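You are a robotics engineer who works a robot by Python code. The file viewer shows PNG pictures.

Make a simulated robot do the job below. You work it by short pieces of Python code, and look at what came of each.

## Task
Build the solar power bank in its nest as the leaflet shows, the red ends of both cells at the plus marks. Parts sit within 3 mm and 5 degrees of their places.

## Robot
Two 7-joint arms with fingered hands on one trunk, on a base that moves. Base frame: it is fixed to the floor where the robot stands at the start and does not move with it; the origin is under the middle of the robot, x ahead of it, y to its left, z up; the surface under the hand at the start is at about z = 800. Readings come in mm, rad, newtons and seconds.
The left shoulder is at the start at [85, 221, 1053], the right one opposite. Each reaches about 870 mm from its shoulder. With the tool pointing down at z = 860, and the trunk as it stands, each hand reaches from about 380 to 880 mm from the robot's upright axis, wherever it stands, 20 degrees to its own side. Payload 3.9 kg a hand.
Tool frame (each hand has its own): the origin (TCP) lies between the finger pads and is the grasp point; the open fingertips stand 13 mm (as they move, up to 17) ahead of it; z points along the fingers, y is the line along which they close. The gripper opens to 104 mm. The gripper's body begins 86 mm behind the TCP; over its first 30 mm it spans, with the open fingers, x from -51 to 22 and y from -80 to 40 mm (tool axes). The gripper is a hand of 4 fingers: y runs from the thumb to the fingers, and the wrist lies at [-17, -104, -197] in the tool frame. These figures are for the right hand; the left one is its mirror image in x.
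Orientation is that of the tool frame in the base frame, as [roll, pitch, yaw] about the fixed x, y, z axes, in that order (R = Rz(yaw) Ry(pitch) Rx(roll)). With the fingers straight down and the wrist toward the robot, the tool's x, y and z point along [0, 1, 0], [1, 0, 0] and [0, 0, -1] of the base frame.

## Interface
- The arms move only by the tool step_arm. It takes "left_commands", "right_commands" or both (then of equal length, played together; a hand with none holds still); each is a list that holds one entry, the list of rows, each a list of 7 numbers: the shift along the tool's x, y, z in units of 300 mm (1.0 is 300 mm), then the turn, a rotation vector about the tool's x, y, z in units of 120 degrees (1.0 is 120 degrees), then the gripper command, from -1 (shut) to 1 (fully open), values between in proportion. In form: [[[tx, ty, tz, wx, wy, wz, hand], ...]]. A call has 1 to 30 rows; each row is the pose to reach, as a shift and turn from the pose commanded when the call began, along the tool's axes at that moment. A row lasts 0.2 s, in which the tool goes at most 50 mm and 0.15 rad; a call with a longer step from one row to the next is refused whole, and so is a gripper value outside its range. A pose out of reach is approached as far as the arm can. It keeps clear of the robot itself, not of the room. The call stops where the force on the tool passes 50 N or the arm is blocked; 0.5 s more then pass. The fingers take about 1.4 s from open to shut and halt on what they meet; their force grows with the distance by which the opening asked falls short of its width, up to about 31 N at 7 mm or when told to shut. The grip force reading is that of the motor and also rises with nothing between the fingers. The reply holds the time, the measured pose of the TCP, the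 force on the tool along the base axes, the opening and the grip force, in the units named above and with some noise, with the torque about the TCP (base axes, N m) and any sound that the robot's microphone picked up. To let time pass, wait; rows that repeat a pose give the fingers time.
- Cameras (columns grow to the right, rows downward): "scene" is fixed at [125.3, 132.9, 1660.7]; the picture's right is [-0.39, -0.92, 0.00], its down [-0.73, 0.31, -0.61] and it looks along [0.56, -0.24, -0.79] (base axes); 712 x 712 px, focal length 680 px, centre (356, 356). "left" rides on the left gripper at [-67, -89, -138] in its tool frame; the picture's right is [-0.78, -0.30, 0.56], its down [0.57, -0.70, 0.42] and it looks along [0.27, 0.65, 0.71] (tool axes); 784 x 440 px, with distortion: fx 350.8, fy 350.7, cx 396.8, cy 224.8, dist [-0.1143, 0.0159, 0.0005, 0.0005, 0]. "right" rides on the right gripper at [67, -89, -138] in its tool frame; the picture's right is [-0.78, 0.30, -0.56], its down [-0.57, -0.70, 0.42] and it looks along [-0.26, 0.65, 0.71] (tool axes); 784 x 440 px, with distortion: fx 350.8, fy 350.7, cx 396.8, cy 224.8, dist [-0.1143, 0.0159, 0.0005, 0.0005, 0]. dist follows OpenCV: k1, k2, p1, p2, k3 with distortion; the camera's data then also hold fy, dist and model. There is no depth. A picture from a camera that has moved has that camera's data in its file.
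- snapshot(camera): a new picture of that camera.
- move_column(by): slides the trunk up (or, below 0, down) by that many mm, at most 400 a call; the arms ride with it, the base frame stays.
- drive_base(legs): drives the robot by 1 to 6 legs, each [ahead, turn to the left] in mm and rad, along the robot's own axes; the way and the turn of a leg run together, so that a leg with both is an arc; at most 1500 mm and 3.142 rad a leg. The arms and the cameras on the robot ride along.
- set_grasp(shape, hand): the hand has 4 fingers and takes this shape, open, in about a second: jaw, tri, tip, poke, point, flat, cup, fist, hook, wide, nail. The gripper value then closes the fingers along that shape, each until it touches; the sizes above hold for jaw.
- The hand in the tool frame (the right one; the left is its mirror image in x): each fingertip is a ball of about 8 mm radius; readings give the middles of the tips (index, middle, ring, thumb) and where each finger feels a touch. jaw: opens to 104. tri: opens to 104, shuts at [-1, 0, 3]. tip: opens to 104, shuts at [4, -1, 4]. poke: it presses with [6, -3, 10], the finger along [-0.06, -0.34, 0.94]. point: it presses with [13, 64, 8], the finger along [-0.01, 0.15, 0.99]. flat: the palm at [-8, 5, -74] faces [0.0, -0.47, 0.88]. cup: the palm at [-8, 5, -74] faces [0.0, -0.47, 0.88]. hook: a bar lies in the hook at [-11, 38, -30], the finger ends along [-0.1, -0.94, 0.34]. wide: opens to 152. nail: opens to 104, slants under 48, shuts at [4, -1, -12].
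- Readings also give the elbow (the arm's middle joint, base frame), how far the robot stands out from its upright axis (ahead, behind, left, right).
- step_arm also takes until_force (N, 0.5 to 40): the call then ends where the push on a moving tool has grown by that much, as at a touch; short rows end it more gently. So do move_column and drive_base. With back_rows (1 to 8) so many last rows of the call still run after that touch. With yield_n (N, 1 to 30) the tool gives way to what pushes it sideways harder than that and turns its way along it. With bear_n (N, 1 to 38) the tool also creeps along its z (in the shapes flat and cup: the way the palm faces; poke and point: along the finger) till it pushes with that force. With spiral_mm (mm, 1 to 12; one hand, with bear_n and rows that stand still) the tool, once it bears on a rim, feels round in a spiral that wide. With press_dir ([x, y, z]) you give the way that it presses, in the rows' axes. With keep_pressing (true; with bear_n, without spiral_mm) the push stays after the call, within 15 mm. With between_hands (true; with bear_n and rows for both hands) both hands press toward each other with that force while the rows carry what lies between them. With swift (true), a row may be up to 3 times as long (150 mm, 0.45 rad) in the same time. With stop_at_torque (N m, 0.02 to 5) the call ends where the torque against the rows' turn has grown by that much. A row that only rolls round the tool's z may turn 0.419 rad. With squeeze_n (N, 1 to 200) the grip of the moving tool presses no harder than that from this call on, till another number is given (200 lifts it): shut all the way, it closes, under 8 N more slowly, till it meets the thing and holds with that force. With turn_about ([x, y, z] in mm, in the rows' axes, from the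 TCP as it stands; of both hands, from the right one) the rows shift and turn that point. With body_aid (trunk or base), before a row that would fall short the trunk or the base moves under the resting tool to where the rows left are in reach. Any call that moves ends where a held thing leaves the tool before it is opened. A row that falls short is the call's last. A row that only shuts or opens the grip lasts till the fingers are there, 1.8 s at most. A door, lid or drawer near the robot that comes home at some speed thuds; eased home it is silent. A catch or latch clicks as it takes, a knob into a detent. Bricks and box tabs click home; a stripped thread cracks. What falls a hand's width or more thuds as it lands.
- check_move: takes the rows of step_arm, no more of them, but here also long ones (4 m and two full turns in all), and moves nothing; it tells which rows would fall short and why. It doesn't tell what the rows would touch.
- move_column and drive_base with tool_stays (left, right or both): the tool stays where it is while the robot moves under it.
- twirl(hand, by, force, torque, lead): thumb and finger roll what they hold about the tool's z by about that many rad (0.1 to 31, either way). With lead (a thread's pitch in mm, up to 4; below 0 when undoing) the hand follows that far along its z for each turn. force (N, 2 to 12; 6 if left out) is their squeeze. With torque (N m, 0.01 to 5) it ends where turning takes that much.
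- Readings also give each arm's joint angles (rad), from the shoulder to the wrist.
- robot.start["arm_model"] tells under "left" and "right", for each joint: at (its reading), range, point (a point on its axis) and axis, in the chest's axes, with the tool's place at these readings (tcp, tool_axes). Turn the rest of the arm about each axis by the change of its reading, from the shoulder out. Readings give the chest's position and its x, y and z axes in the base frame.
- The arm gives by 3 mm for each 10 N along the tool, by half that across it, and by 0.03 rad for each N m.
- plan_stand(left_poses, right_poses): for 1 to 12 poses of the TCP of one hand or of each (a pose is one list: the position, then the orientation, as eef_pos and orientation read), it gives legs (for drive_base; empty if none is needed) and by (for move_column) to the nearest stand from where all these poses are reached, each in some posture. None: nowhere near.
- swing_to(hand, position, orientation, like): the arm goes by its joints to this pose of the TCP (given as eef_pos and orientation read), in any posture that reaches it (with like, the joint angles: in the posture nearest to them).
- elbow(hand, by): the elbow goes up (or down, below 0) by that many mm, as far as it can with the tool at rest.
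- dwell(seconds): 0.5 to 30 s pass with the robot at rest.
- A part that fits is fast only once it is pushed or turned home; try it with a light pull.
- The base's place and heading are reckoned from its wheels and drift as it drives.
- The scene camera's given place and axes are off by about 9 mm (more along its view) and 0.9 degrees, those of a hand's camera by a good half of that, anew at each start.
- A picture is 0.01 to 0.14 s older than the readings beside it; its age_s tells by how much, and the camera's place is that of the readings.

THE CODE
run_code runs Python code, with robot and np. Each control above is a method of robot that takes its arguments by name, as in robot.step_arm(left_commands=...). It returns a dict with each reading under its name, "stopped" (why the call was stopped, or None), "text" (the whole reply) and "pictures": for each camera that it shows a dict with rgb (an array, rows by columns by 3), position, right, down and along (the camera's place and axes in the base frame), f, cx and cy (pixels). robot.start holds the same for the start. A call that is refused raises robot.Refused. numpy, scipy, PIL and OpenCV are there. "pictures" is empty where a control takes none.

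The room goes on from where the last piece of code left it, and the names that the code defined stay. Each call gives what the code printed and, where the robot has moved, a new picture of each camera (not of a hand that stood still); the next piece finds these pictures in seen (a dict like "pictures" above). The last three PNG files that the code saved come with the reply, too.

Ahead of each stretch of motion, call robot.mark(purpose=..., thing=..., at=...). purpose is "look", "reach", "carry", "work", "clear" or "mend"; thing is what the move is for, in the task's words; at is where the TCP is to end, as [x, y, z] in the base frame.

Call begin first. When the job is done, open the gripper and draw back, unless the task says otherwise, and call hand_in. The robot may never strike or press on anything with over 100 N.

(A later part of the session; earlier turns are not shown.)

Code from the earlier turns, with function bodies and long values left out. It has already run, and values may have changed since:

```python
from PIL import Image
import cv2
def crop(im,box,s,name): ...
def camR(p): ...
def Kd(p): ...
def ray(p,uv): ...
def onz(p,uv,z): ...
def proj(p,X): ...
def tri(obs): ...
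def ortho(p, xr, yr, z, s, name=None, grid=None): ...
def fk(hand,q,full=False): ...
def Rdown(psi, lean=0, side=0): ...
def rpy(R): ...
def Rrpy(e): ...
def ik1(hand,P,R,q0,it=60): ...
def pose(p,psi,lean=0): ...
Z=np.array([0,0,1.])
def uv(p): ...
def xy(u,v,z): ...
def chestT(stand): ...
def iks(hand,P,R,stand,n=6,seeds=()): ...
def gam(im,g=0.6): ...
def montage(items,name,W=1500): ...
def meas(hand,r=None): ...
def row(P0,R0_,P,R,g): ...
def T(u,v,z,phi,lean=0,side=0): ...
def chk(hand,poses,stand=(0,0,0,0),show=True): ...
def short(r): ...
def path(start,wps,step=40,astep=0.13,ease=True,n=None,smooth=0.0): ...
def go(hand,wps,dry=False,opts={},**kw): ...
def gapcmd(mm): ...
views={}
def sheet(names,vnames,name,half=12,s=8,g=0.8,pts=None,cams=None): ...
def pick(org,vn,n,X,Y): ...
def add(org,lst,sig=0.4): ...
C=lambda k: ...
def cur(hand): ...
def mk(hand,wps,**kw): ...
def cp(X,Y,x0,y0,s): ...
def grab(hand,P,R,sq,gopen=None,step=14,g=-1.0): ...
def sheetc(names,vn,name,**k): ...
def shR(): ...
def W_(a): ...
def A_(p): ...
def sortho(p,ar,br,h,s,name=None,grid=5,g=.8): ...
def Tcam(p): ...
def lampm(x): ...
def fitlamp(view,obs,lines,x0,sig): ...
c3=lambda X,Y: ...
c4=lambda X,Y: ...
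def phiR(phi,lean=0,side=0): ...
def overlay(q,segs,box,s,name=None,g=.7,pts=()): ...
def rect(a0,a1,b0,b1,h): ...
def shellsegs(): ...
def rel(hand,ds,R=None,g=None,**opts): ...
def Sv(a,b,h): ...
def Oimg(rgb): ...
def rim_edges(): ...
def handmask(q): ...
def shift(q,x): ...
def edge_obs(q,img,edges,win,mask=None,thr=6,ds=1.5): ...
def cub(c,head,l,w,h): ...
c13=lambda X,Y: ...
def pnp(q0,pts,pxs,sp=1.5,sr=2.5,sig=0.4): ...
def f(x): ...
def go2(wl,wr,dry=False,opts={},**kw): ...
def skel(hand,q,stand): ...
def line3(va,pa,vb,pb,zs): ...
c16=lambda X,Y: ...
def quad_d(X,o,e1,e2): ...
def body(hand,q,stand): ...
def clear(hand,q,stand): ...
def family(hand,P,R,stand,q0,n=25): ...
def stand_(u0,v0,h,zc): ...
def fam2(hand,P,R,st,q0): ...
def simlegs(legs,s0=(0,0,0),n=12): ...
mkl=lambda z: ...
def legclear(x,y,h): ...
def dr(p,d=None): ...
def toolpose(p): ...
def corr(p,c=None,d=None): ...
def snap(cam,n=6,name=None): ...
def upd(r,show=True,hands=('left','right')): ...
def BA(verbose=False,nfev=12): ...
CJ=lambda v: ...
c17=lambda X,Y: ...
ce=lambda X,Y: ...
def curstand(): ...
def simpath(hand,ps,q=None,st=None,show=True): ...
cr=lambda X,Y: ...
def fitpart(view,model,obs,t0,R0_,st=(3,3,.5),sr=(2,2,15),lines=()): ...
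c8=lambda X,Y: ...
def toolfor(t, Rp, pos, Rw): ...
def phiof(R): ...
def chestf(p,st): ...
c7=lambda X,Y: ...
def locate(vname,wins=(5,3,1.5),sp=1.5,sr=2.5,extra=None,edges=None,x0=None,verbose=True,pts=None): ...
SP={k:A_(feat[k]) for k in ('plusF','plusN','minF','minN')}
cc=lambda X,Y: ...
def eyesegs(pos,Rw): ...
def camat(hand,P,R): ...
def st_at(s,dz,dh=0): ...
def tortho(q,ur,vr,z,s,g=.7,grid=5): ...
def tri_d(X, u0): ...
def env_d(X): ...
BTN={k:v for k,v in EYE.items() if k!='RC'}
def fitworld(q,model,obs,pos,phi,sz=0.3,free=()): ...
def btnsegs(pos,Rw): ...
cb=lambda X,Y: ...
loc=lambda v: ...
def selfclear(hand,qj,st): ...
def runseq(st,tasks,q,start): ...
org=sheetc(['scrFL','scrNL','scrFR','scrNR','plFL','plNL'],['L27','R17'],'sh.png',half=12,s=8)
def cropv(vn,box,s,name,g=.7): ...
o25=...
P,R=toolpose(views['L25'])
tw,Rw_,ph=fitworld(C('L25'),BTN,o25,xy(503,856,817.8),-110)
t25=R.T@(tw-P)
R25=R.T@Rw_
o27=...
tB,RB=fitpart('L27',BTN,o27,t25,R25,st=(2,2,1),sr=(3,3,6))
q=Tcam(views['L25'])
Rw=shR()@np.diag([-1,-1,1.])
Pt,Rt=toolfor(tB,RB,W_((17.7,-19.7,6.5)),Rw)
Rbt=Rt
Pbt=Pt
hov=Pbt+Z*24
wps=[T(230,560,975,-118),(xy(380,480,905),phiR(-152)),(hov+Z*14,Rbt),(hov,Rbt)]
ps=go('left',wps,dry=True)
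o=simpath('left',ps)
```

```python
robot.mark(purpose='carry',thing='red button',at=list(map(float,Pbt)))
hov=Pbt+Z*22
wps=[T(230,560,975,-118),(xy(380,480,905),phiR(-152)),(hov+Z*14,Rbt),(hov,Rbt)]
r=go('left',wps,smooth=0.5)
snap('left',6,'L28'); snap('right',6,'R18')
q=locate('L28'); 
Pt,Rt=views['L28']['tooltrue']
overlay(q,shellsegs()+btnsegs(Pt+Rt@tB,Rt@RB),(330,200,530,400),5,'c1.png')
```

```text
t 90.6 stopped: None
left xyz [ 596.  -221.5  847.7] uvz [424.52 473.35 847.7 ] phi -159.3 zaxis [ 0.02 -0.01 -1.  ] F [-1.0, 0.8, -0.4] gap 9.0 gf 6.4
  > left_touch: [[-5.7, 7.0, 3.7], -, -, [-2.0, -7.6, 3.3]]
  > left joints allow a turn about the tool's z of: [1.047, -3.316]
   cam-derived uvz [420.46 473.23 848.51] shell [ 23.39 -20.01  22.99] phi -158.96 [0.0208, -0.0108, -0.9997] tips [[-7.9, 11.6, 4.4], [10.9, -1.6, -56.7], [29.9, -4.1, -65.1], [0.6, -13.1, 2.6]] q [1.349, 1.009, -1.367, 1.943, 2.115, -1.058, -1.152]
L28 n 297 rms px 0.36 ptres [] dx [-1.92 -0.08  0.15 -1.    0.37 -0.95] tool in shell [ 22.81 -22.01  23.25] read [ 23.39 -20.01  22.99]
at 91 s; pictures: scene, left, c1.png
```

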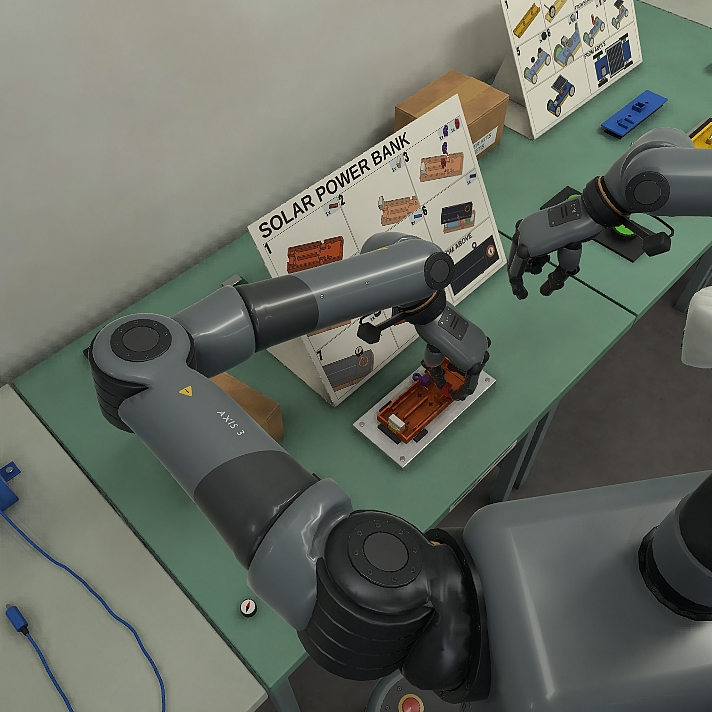

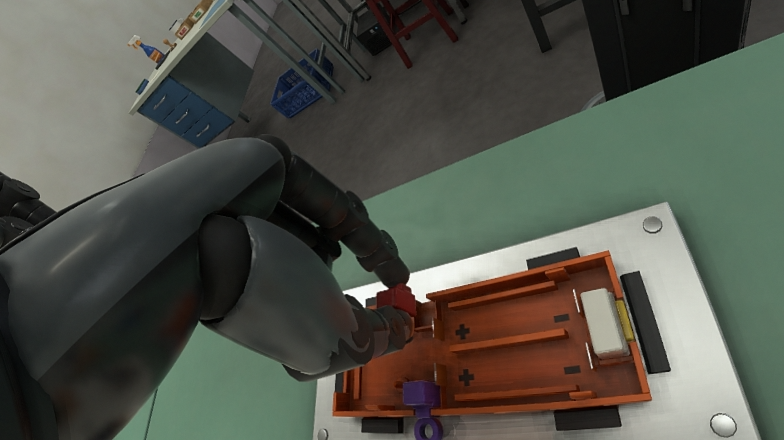

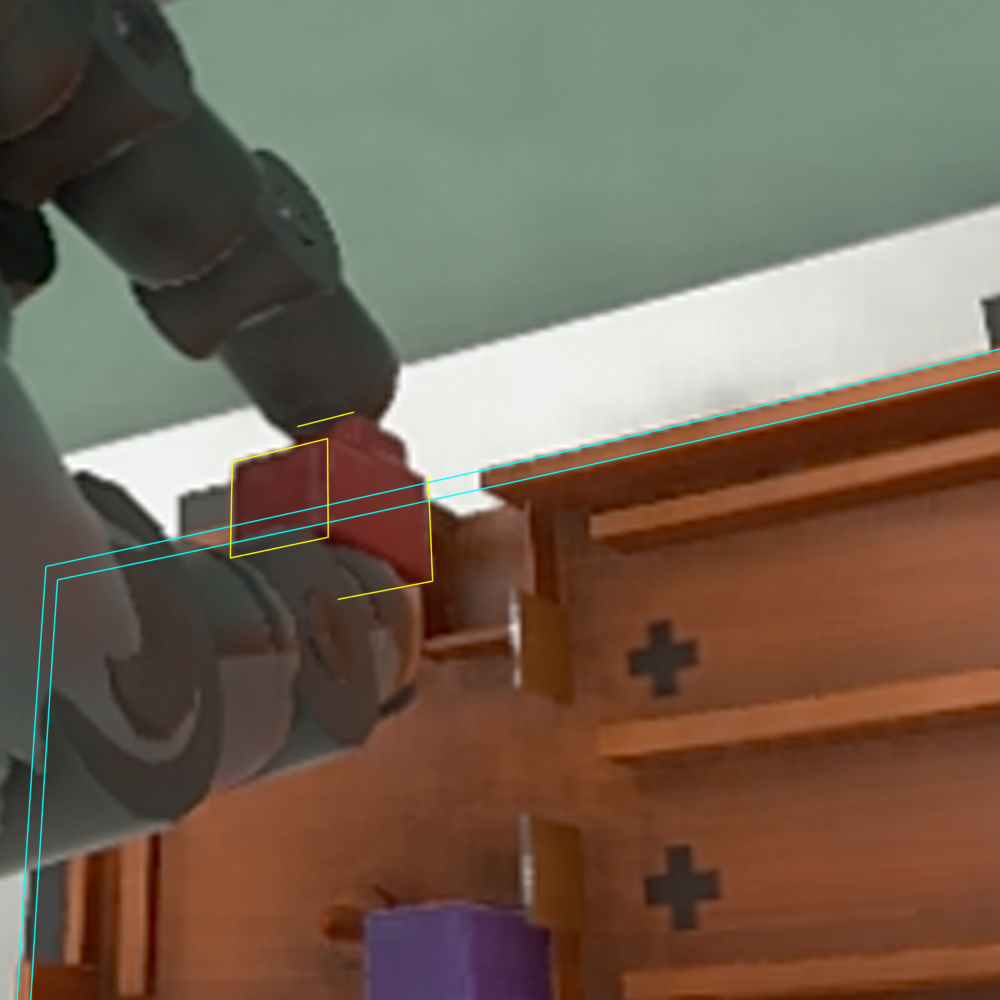

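```python
print(SP)
q=locate('L28',pts=[(SP['plusN'],cp(662,659,330,200,5)),(SP['plusF'],cp(682,886,330,200,5))])
Pt,Rt=views['L28']['tooltrue']; print('btn',A_(Pt+Rt@tB),(shR().T@Rt@RB).round(3))
qr=locate('R18')
c=proj(qr,W_((17.7,-19.7,10)))[0]; x0,y0=int(c[0])-50,int(c[1])-50
overlay(qr,shellsegs()+btnsegs(Pt+Rt@tB,Rt@RB),(x0,y0,x0+100,y0+100),9,'c1.png'); print(x0,y0)
sortho(q,(0,45),(-35,0),-6.3,16,'c2.png')
```

```text
{'plusF': array([ -0.49,  12.56, -10.57]), 'plusN': array([ -0.53,  -9.43, -10.63]), 'minF': array([-48.56,  14.14, -10.64]), 'minN': array([-48.47,  -7.86, -10.59])}
L28 n 297 rms px 0.36 ptres [-0.  -0.4 -0.3 -0. ] dx [-1.94  0.01  0.23 -1.68  0.08 -1.18] tool in shell [ 22.81 -22.02  23.41] read [ 23.39 -20.01  22.99]
btn [ 19.54 -19.92  27.21] [[-1.    0.   -0.01]
 [-0.   -1.    0.  ]
 [-0.01  0.    1.  ]]
R18 n 169 rms px 0.53 ptres [] dx [ 0.44 -1.25  0.04 -0.35 -0.32 -1.21] tool in shell [156.32 -42.15 144.84] read [154.78 -42.14 144.79]
231 134
at 91 s; pictures: c1.png, c2.png
```

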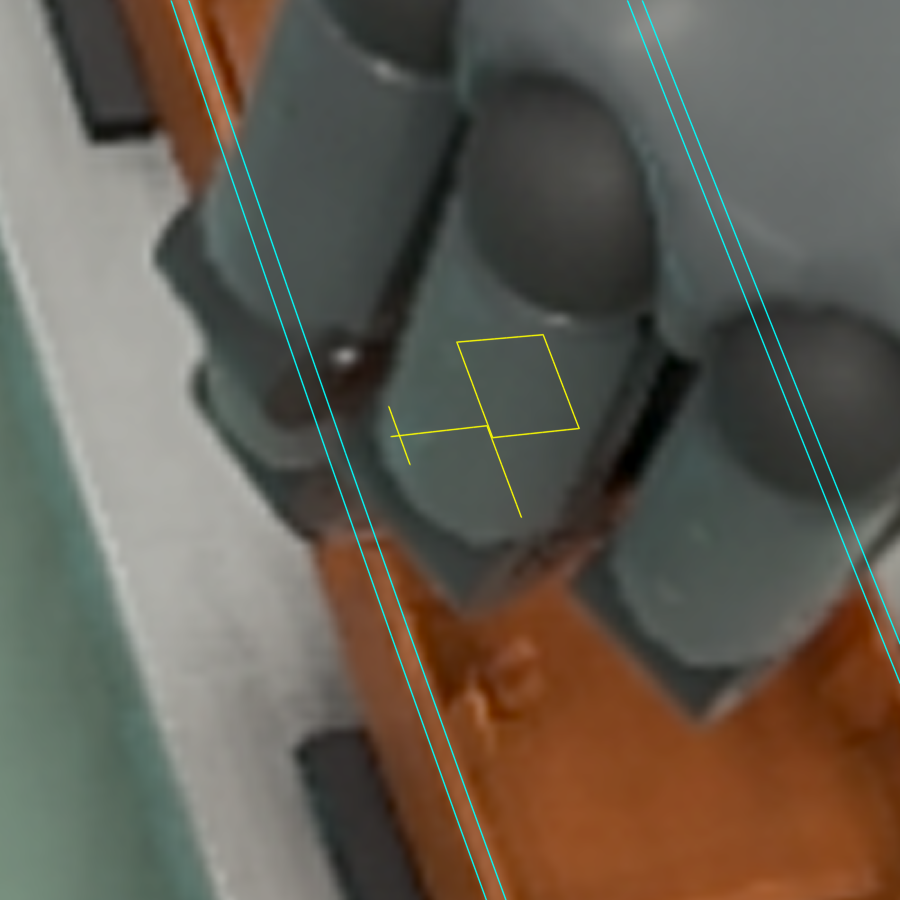

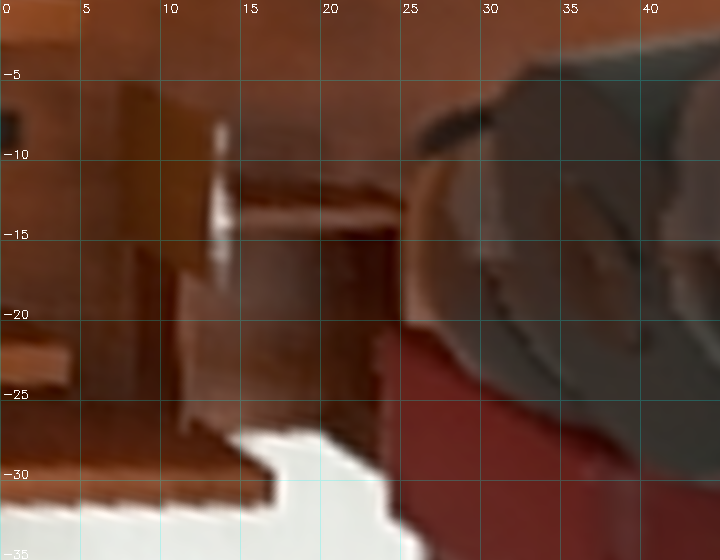

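```python
d=Sv(-1.7,0,0)
r=rel('left',[d*0.7-Z*3,d-Z*6.5,d-Z*8])
snap('left',6,'L29')
def plus_px(vn,q0=None,keys=('plusN','plusF','minN','minF'),show=False):
    """centroid of the dark marks near their predicted places"""
    q=q0 or C(vn); g=q['rgb'].astype(float); out=[]
    for k in keys:
        c=proj(q,W_(SP[k]))[0]
        for it in range(3):
            x0,y0=int(round(c[0])),int(round(c[1])); w=11
            if not(w<x0<g.shape[1]-w and w<y0<g.shape[0]-w): c=None; break
            pch=g[y0-w:y0+w+1,x0-w:x0+w+1]; s=pch[...,0]-pch[...,2]
            bg=np.percentile(s,70); m=np.clip((bg-s)/max(bg,1)-0.35,0,0.5)
            n_,lab=cv2.connectedComponents((m>0).astype(np.uint8))
            ys,xs=np.mgrid[-w:w+1,-w:w+1]; best=None
            for i in range(1,n_):
                mm=m*(lab==i); 
                if mm.sum()<4: continue
                cc=np.array([(mm*xs).sum(),(mm*ys).sum()])/mm.sum()
                if best is None or np.linalg.norm(cc)<np.linalg.norm(best): best=cc
            if best is None: c=None; break
            c=np.array([x0,y0])+best
        if c is not None: out.append((SP[k],c)); 
        if show: print(k,c,proj(q,W_(SP[k]))[0])
    return out
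q=locate('L29'); pp=plus_px('L29',q,show=True); q=locate('L29',pts=pp)
Pt,Rt=views['L29']['tooltrue']; print('btn',A_(Pt+Rt@tB),(shR().T@Rt@RB).round(3))
def pocketsegs(sg):
    c=(255,0,255)
    return [(c,[W_((a,b*sg,-6.3)) for a,b in [(11.4,26.6),(11.4,14.2),(24,14.2),(24,26.6)]]),(c,[W_((13.1,sg*26.7,0)),W_((13.1,sg*29,0))]),(c,[W_((22.2,sg*26.7,0)),W_((22.2,sg*29,0))])]
overlay(q,shellsegs()+pocketsegs(-1)+btnsegs(Pt+Rt@tB,Rt@RB),(355,255,475,365),8,'c1.png')
```

```text
t 91.4 stopped: None
left xyz [ 595.2 -216.8  839.9] uvz [419.86 474.33 839.9 ] phi -159.2 zaxis [ 0.02 -0.01 -1.  ] F [-0.1, 0.2, -0.4] gap 9.0 gf 7.4
  > left_touch: [[-5.0, 7.8, 3.6], -, -, [-0.9, -8.8, 2.9]]
  > left joints allow a turn about the tool's z of: [1.047, -3.316]
   cam-derived uvz [416.82 472.03 840.95] shell [ 19.75 -21.2   15.43] phi -159.02 [0.0222, -0.0105, -0.9997] tips [[-7.9, 11.6, 4.4], [10.9, -1.6, -56.7], [29.9, -4.1, -65.1], [0.6, -13.1, 2.6]] q [1.333, 1.014, -1.372, 1.948, 2.103, -1.049, -1.159]
L29 n 288 rms px 0.38 ptres [] dx [-0.6   0.11 -0.01 -1.29 -0.1   0.11] tool in shell [ 19.6  -21.76  15.55] read [ 19.75 -21.2   15.43]
plusN [449.2  329.02] [449.07 328.4 ]
plusF [452.44 375.98] [452.2  375.26]
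minN [549.68 314.74] [548.88 314.21]
minF [560.18 368.03] [559.45 367.45]
L29 n 288 rms px 0.40 ptres [ 0.1 -0.5 -0.1 -0.6 -0.6 -0.4 -0.5 -0.5] dx [-0.49  0.24 -0.06 -2.65  0.83  0.24] tool in shell [ 19.64 -21.76  15.67] read [ 19.75 -21.2   15.43]
btn [ 16.37 -19.67  19.47] [[-1.    0.   -0.01]
 [-0.   -1.    0.  ]
 [-0.01  0.    1.  ]]
at 91 s; pictures: scene, left, c1.png
```

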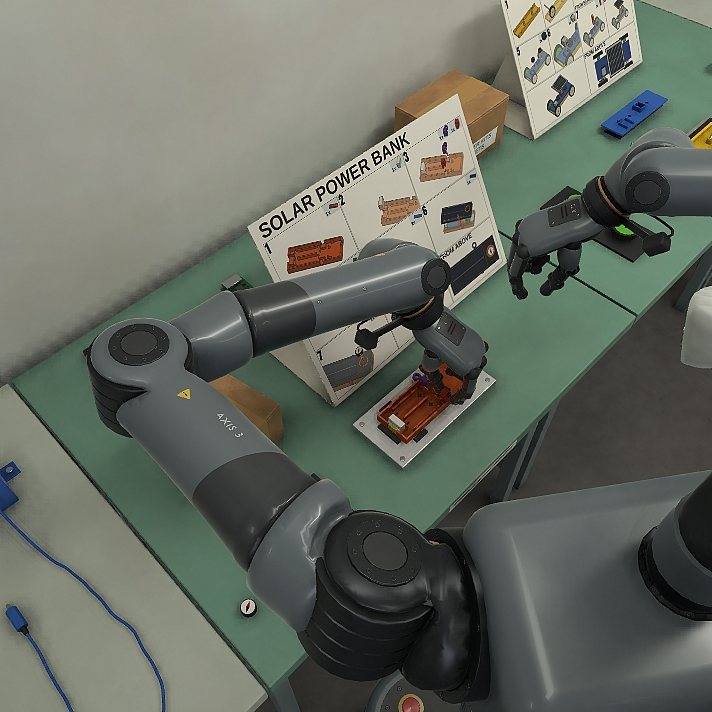

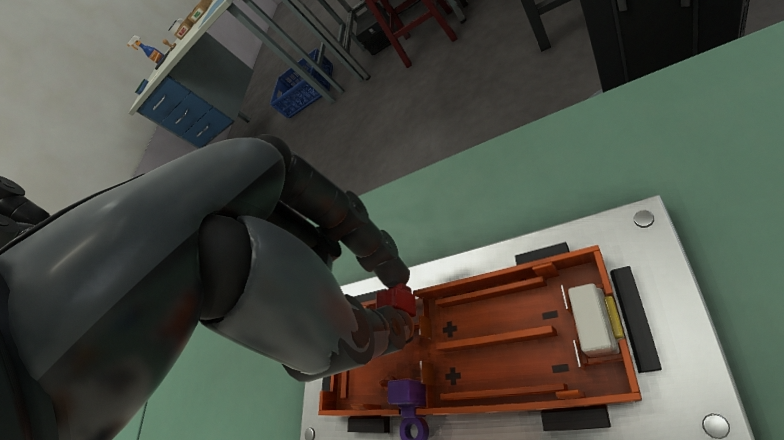

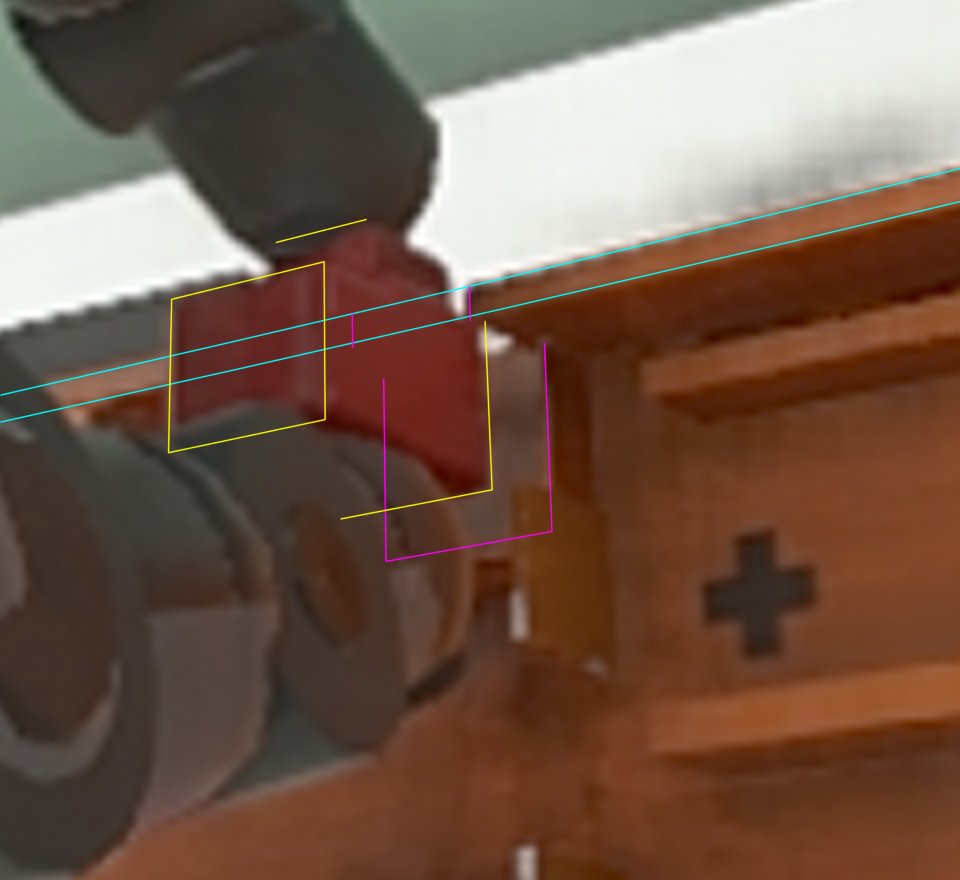

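```python
d=Sv(1.6,-0.1,0)
r=rel('left',[d*0.8-Z*0.2,d-Z*0.8,d-Z*2.5,d-Z*4.5,d-Z*6.5,d-Z*8.5,d-Z*10.5,d-Z*12.5,d-Z*13.5],until_force=2.0)
snap('left',6,'L30')
def loc2(vn):
    q=locate(vn,verbose=False); pp=plus_px(vn,q); return locate(vn,pts=pp)
q=loc2('L30')
Pt,Rt=views['L30']['tooltrue']; print('btn',A_(Pt+Rt@tB),(shR().T@Rt@RB).round(3))
overlay(q,shellsegs()+pocketsegs(-1)+btnsegs(Pt+Rt@tB,Rt@RB),(355,255,475,365),8,'c1.png')
```

```text
t 92.8 stopped: stopped in row 4 (left hand): the force on the tool changed by as much as was asked; the commanded pose now lies on the row's line, as far along as the tool got
left xyz [ 593.2 -220.3  839.1] uvz [422.38 471.18 839.1 ] phi -159.2 zaxis [ 0.02 -0.01 -1.  ] F [-1.0, 0.1, 0.5] gap 9.0 gf 7.1
  > left_touch: [[-5.6, 6.0, 5.0], -, -, [-1.8, -8.1, 3.3]]
  > left joints allow a turn about the tool's z of: [1.047, -3.316]
  > stopped in row 4 (left hand): the force on the tool changed by as much as was asked; the commanded pose now lies on the row's line, as far along as the tool got
   cam-derived uvz [418.45 471.32 838.79] shell [ 21.38 -21.92  13.26] phi -159.05 [0.0205, -0.0096, -0.9997] tips [[-7.8, 11.9, 4.7], [10.9, -1.6, -56.7], [29.9, -4.1, -65.1], [-0.7, -13.7, 3.3]] q [1.333, 1.004, -1.372, 1.941, 2.1, -1.047, -1.155]
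L30 n 291 rms px 0.40 ptres [ 0.1 -0.6 -0.1 -0.5 -0.6 -0.4 -0.6 -0.5] dx [-0.53 -0.19  0.97 -4.63  0.71  0.61] tool in shell [ 21.92 -22.73  14.75] read [ 21.38 -21.92  13.26]
btn [ 18.65 -20.63  18.54] [[-1.    0.   -0.01]
 [-0.   -1.    0.  ]
 [-0.01  0.    1.  ]]
at 93 s; pictures: scene, c1.png
```

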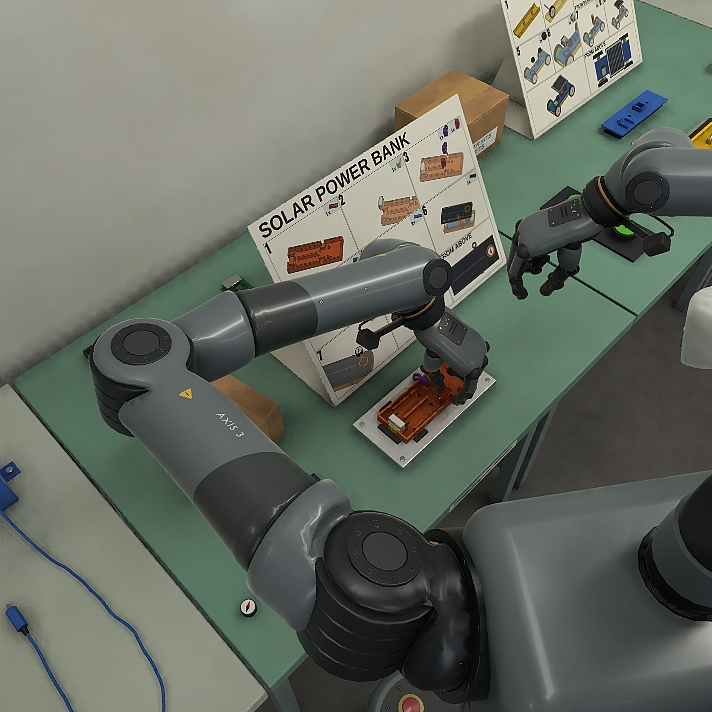

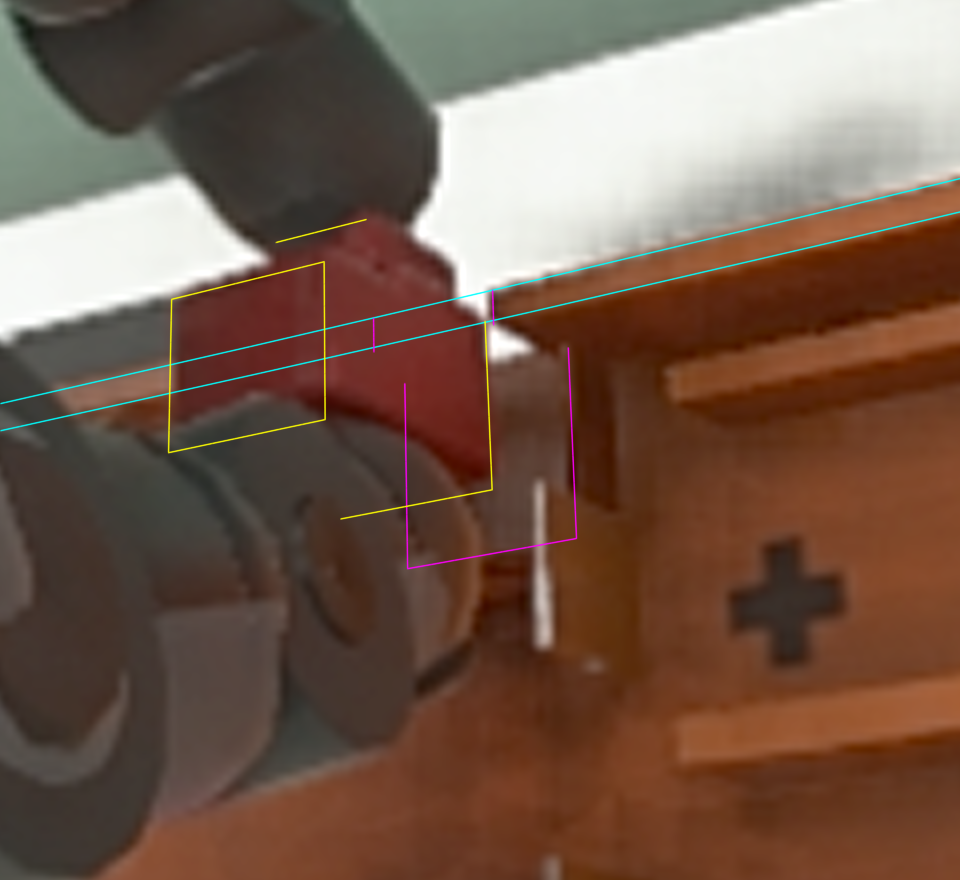

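```python
def meanview(vn,box,s,name,g=.55): return overlay(C(vn),[],box,s,name,g=g)
a=meanview('L29',(370,272,425,327),12,None); b=meanview('L30',(370,272,425,327),12,None)
Image.fromarray(np.hstack([a,b])).save('c1.png')
```

```text
at 93 s; pictures: c1.png
```

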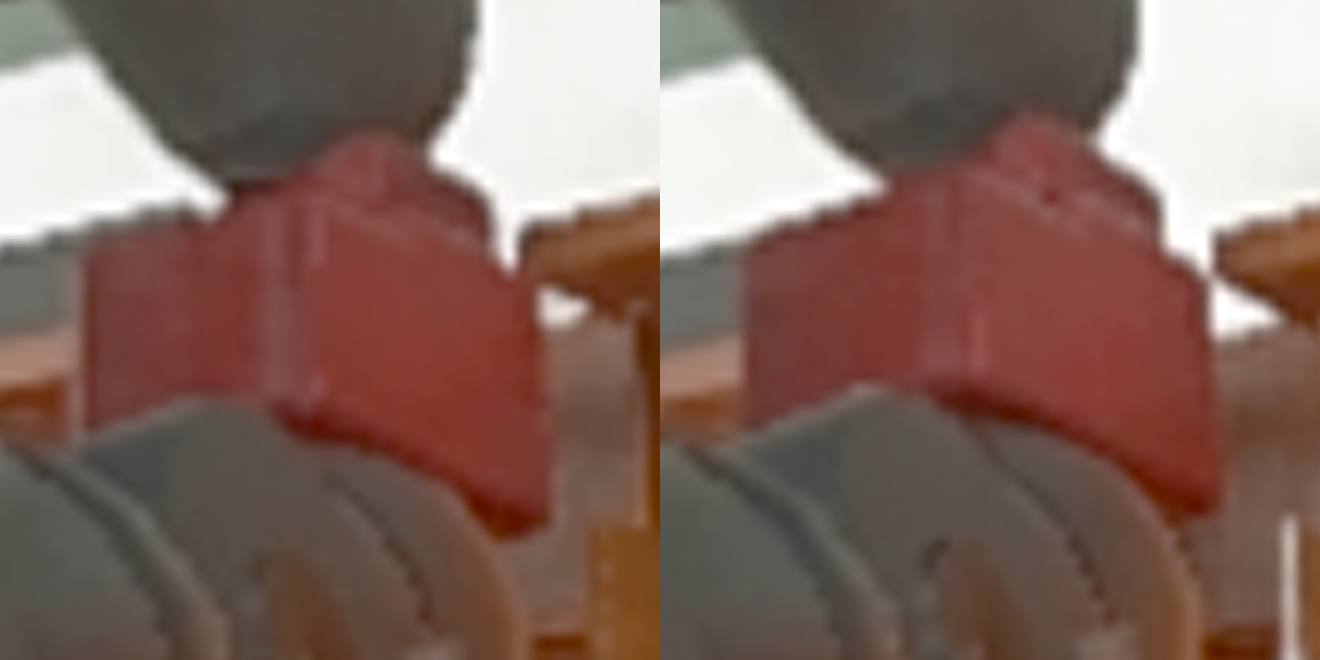

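```python
o29={k:cp(*v,370,272,12) for k,v in {'eNL':(285,195),'eNR':(78,255),'NL':(372,130),'botSL':(545,285),'botFL':(552,530)}.items()}
o30={k:cp(*v,370,272,12) for k,v in {'eNL':(292,170),'eNR':(85,238),'NL':(372,106),'botSL':(552,272),'botFL':(566,513)}.items()}
for vn,o in (('L29',o29),('L30',o30)):
    t_,R_=fitpart(vn,BTN,o,tB,RB,st=(1,1,1),sr=(3,3,4))
    Pt,Rt=views[vn]['tooltrue']
    print({k:A_(Pt+Rt@(t_+R_@np.array(BTN[k]))).round(1).tolist() for k in ('botSL','botSR','botFL','botFR','NL','NR')})
```

```text
L29 t [-1.49 -2.92 -3.5 ] drot deg [-0.19 -2.11 -0.67] res [ 1.3  0.1 -1.1 -0.7 -1.2  0.1  0.5 -0.5  0.6  0.9  0.7  0.2  0.3 -0.1 -0.7 -0.2]
{'botSL': [11.0, -25.6, 1.5], 'botSR': [22.0, -25.7, 1.2], 'botFL': [11.0, -14.8, 1.5], 'botFR': [22.2, -14.9, 1.2], 'NL': [13.4, -29.8, 11.5], 'NR': [20.2, -29.8, 11.3]}
L30 t [-2.27 -2.47 -3.79] drot deg [-1.22 -2.4   1.1 ] res [ 1.1  0.  -1.2 -0.5 -0.4  1.1  0.5 -1.1  0.1  0.5 -0.1  0.7  0.  -0.4 -0.8  0.3]
{'botSL': [12.8, -27.2, 0.8], 'botSR': [23.8, -26.9, 0.4], 'botFL': [12.5, -16.4, 1.0], 'botFR': [23.7, -16.1, 0.6], 'NL': [15.4, -31.4, 10.7], 'NR': [22.2, -31.3, 10.5]}
at 93 s; pictures: none, as the robot has not moved
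```

```python
d=Sv(-0.5,1.2,0)
r=rel('left',[d*0.6+Z*0.8,d+Z*0.6,d-Z*0.5,d-Z*2,d-Z*4,d-Z*6,d-Z*8,d-Z*10,d-Z*12],until_force=2.0)
snap('left',6,'L31')
q=loc2('L31')
Pt,Rt=views['L31']['tooltrue']; print('btn',A_(Pt+Rt@tB),(shR().T@Rt@RB).round(3))
overlay(q,shellsegs()+pocketsegs(-1)+btnsegs(Pt+Rt@tB,Rt@RB),(355,255,475,365),8,'c1.png')
```

```text
t 95.0 stopped: None
left xyz [ 594.  -218.4  829.1] uvz [420.9  472.62 829.1 ] phi -159.2 zaxis [ 0.02 -0.01 -1.  ] F [0.0, -0.6, 1.6] gap 9.3 gf 7.1
  > left_touch: [[-6.4, 7.1, 4.7], -, -, [-2.2, -7.9, 3.5]]
  > left joints allow a turn about the tool's z of: [1.047, -3.316]
   cam-derived uvz [417.58 472.36 828.05] shell [ 20.51 -20.87   2.52] phi -159.15 [0.0201, -0.0129, -0.9997] tips [[-7.8, 11.9, 4.7], [10.9, -1.6, -56.7], [29.9, -4.1, -65.1], [1.6, -13.1, 2.3]] q [1.312, 0.998, -1.381, 1.936, 2.082, -1.038, -1.168]
L31 n 279 rms px 0.43 ptres [ 0.  -0.5 -0.1 -0.6 -0.6 -0.5 -0.6 -0.5] dx [-0.35 -0.39  0.81 -2.87  0.67  1.29] tool in shell [ 21.13 -21.43   3.66] read [ 20.51 -20.87   2.52]
btn [ 17.85 -19.32   7.45] [[-1.    0.   -0.01]
 [-0.   -1.    0.  ]
 [-0.01  0.    1.  ]]
at 95 s; pictures: scene, left, c1.png
```

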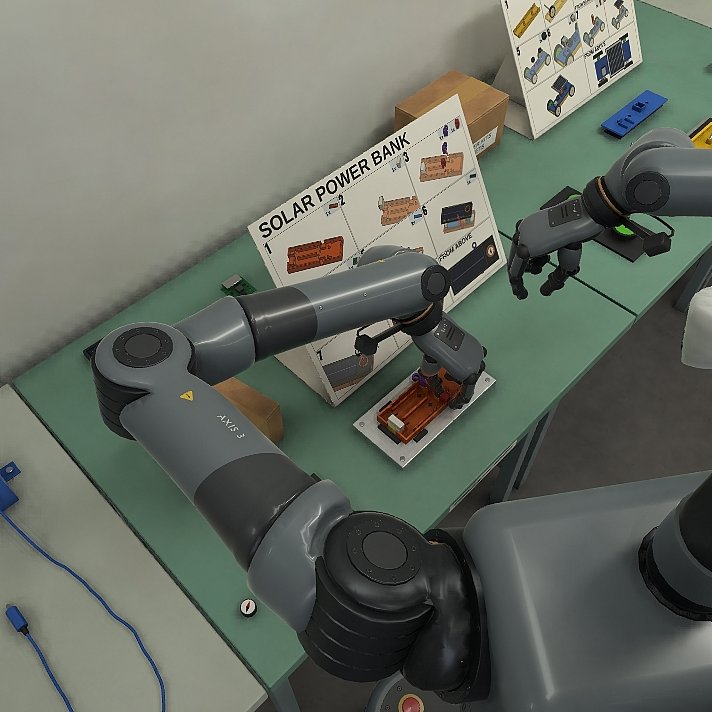

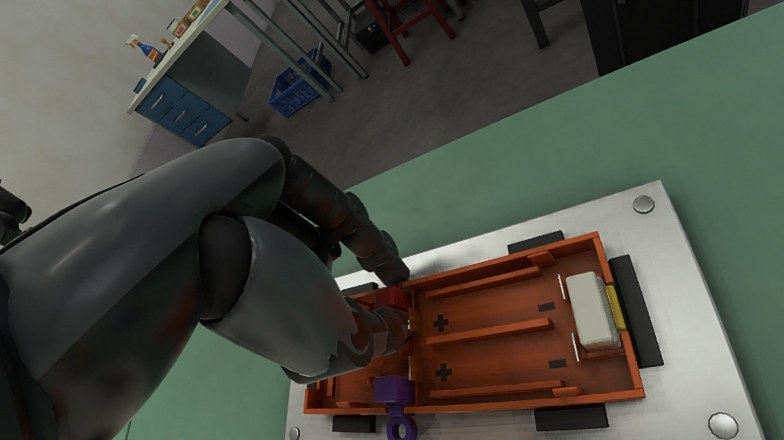

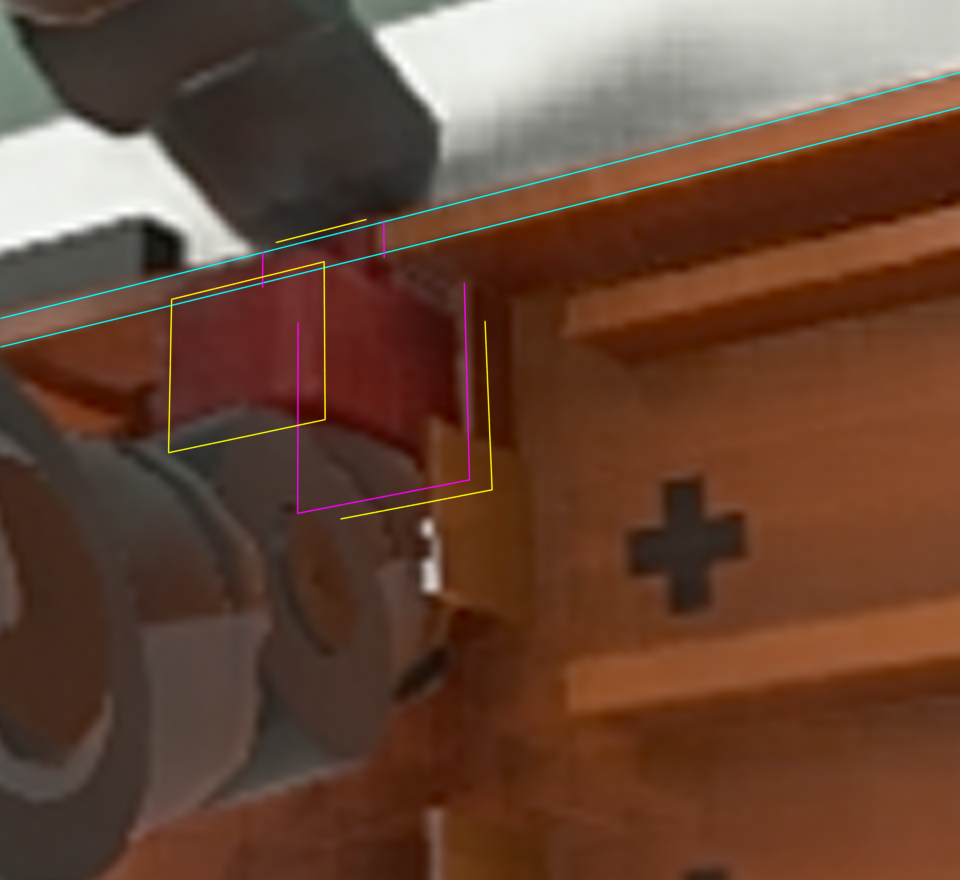

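```python
robot.mark(purpose='clear',thing='red button',at=list(map(float,cur('left')[0]+Z*35)))
g=gapcmd(19); d=Sv(1.2,0,0)
r=rel('left',[d*0.4,d*0.8,d+Z*0.5,d*1.2+Z*3,d*1.4+Z*9,d*1.4+Z*20,d*1.4+Z*32],g=g)
snap('left',6,'L32'); snap('right',6,'R19')
q=loc2('L32')
Rw=shR()@np.diag([-1,-1,1.])
overlay(q,shellsegs()+btnsegs(W_((17.7,-19.7,6.5)),Rw),(355,255,505,385),7,'c1.png')
```

```text
t 97.7 stopped: None
left xyz [ 596.4 -220.7  858.8] uvz [423.92 474.01 858.8 ] phi -159.2 zaxis [ 0.02 -0.01 -1.  ] F [0.4, -0.8, -0.7] gap 18.3 gf 0.1
  > left joints allow a turn about the tool's z of: [1.047, -3.316]
   cam-derived uvz [418.82 473.04 858.36] shell [ 21.75 -20.19  32.84] phi -159.02 [0.0212, -0.0104, -0.9997] tips [[-8.4, 17.2, 3.2], [11.7, -4.1, -46.0], [30.1, -6.6, -55.4], [-0.2, -17.7, 3.4]] q [1.344, 1.021, -1.333, 1.951, 2.117, -1.082, -1.138]
L32 n 297 rms px 0.35 ptres [ 0.  -0.5 -0.  -0.4 -0.6 -0.4 -0.7 -0.4] dx [-0.15 -0.85  0.76 -3.25  0.88  6.07] tool in shell [ 23.16 -20.31  33.97] read [ 21.75 -20.19  32.84]
at 98 s; pictures: scene, left, c1.png
```

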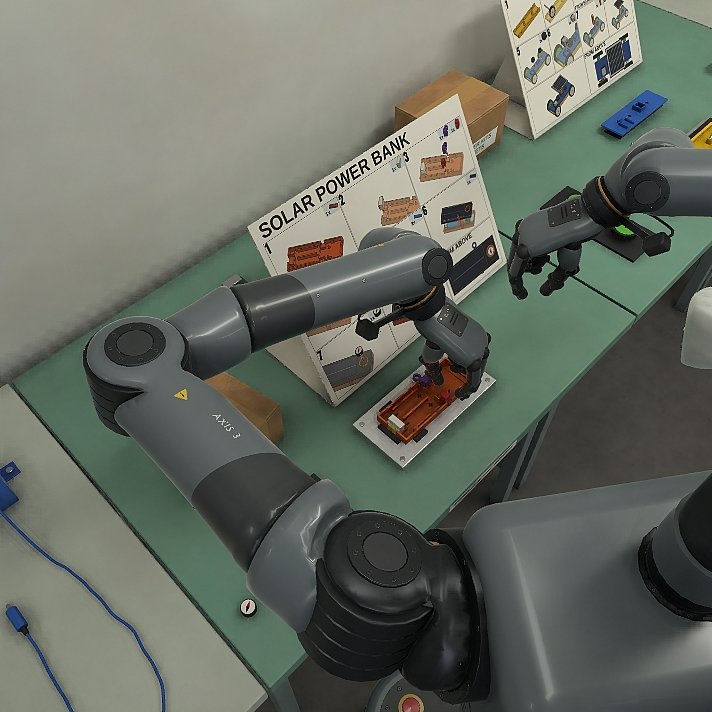

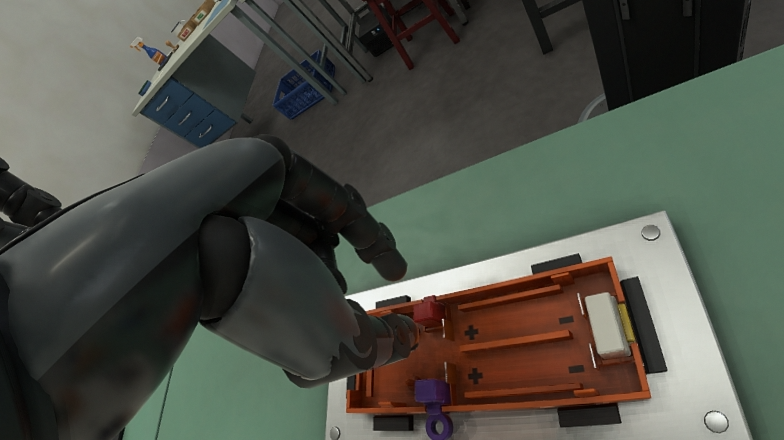

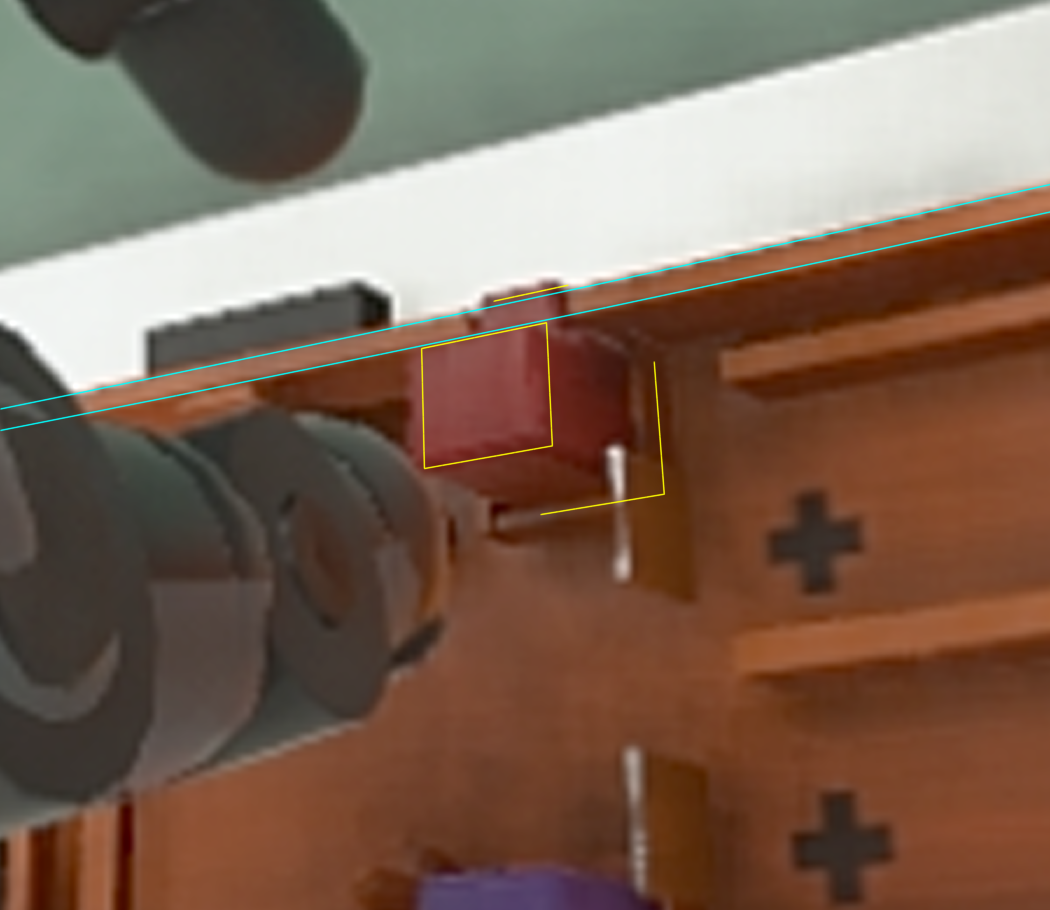

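```python
qr=locate('R19')
c=proj(qr,W_((17.7,-19.7,0)))[0]; x0,y0=int(c[0])-45,int(c[1])-45
a=overlay(qr,shellsegs()+btnsegs(W_((17.7,-19.7,6.5)),Rw),(x0,y0,x0+90,y0+90),8,None); 
b=overlay(q,[],(405,285,465,345),12,None,g=.55)
Image.fromarray(np.hstack([a,b])).save('c1.png'); print(x0,y0)
Image.fromarray(gam(views['R19']['rgb'],.7)).save('c2.png')
```

```text
R19 n 174 rms px 0.53 ptres [] dx [ 1.17 -1.69  0.56 -1.29 -1.68  0.98] tool in shell [156.97 -41.38 145.34] read [154.83 -41.99 144.66]
232 144
at 98 s; pictures: c1.png, c2.png
```

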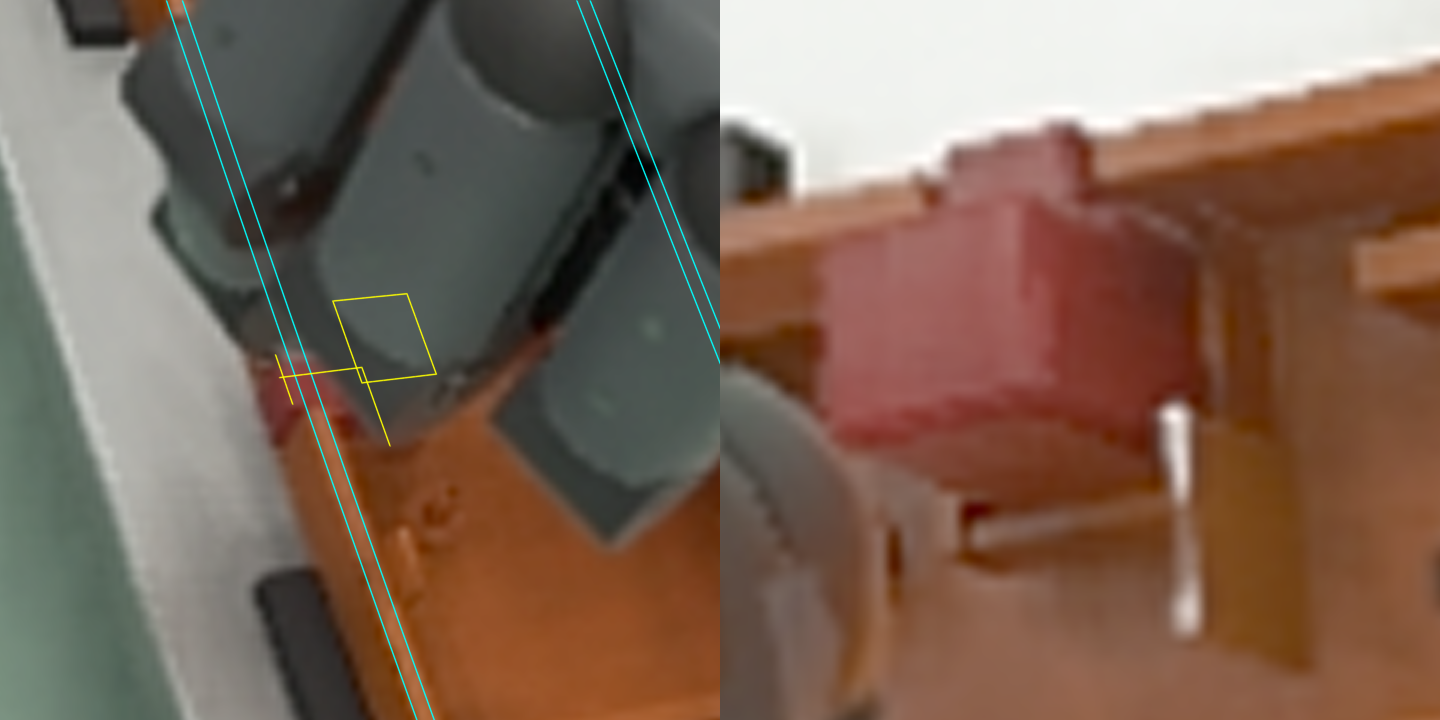

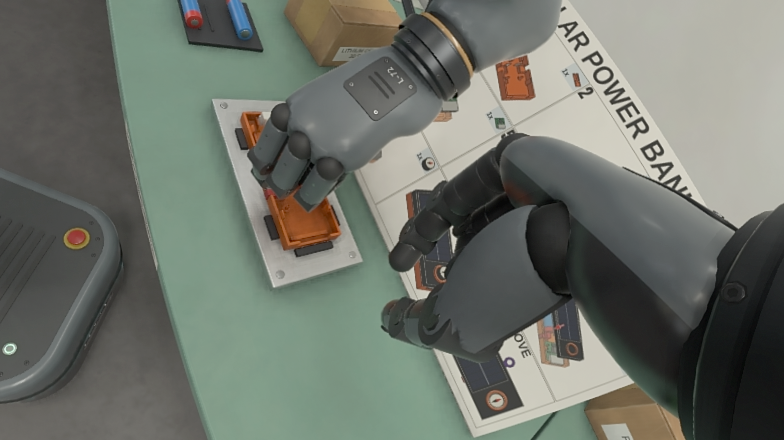

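```python
o32={k:cp(*v,405,285,12) for k,v in {'eNL':(300,203),'eNR':(102,245),'eFL':(306,400),'eFR':(105,440),'NL':(355,124),'NR':(228,150)}.items()}
for h in (6.3,7.3,8.3):
    t_,R_,ph=fitworld(q,BTN,o32,W_((17.7,-19.7,h)),180.1,sz=0.05); print(A_(t_))
# eye for comparison
a=overlay(q,eyesegs(W_((17.7,19.7,6.5)),shR()),(405,365,465,440),12,'c1.png',g=.55)
```

```text
pos [416.31 473.23 831.82] phi 178.9 res [ 1.7 -1.2 -0.7 -1.7  1.5  1.1 -1.2 -0.  -0.8  1.1 -0.7  0.8 -0. ]
[ 19.24 -20.     6.3 ]
pos [415.73 473.58 832.82] phi 178.9 res [ 1.7 -1.3 -0.9 -1.7  1.6  1.2 -1.3  0.2 -0.7  0.9 -0.7  0.7 -0. ]
[ 18.66 -19.65   7.3 ]
pos [415.14 473.93 833.82] phi 179.0 res [ 1.8 -1.4 -1.  -1.8  1.8  1.4 -1.4  0.4 -0.6  0.8 -0.8  0.6 -0. ]
[ 18.07 -19.3    8.3 ]
at 98 s; pictures: c1.png
```

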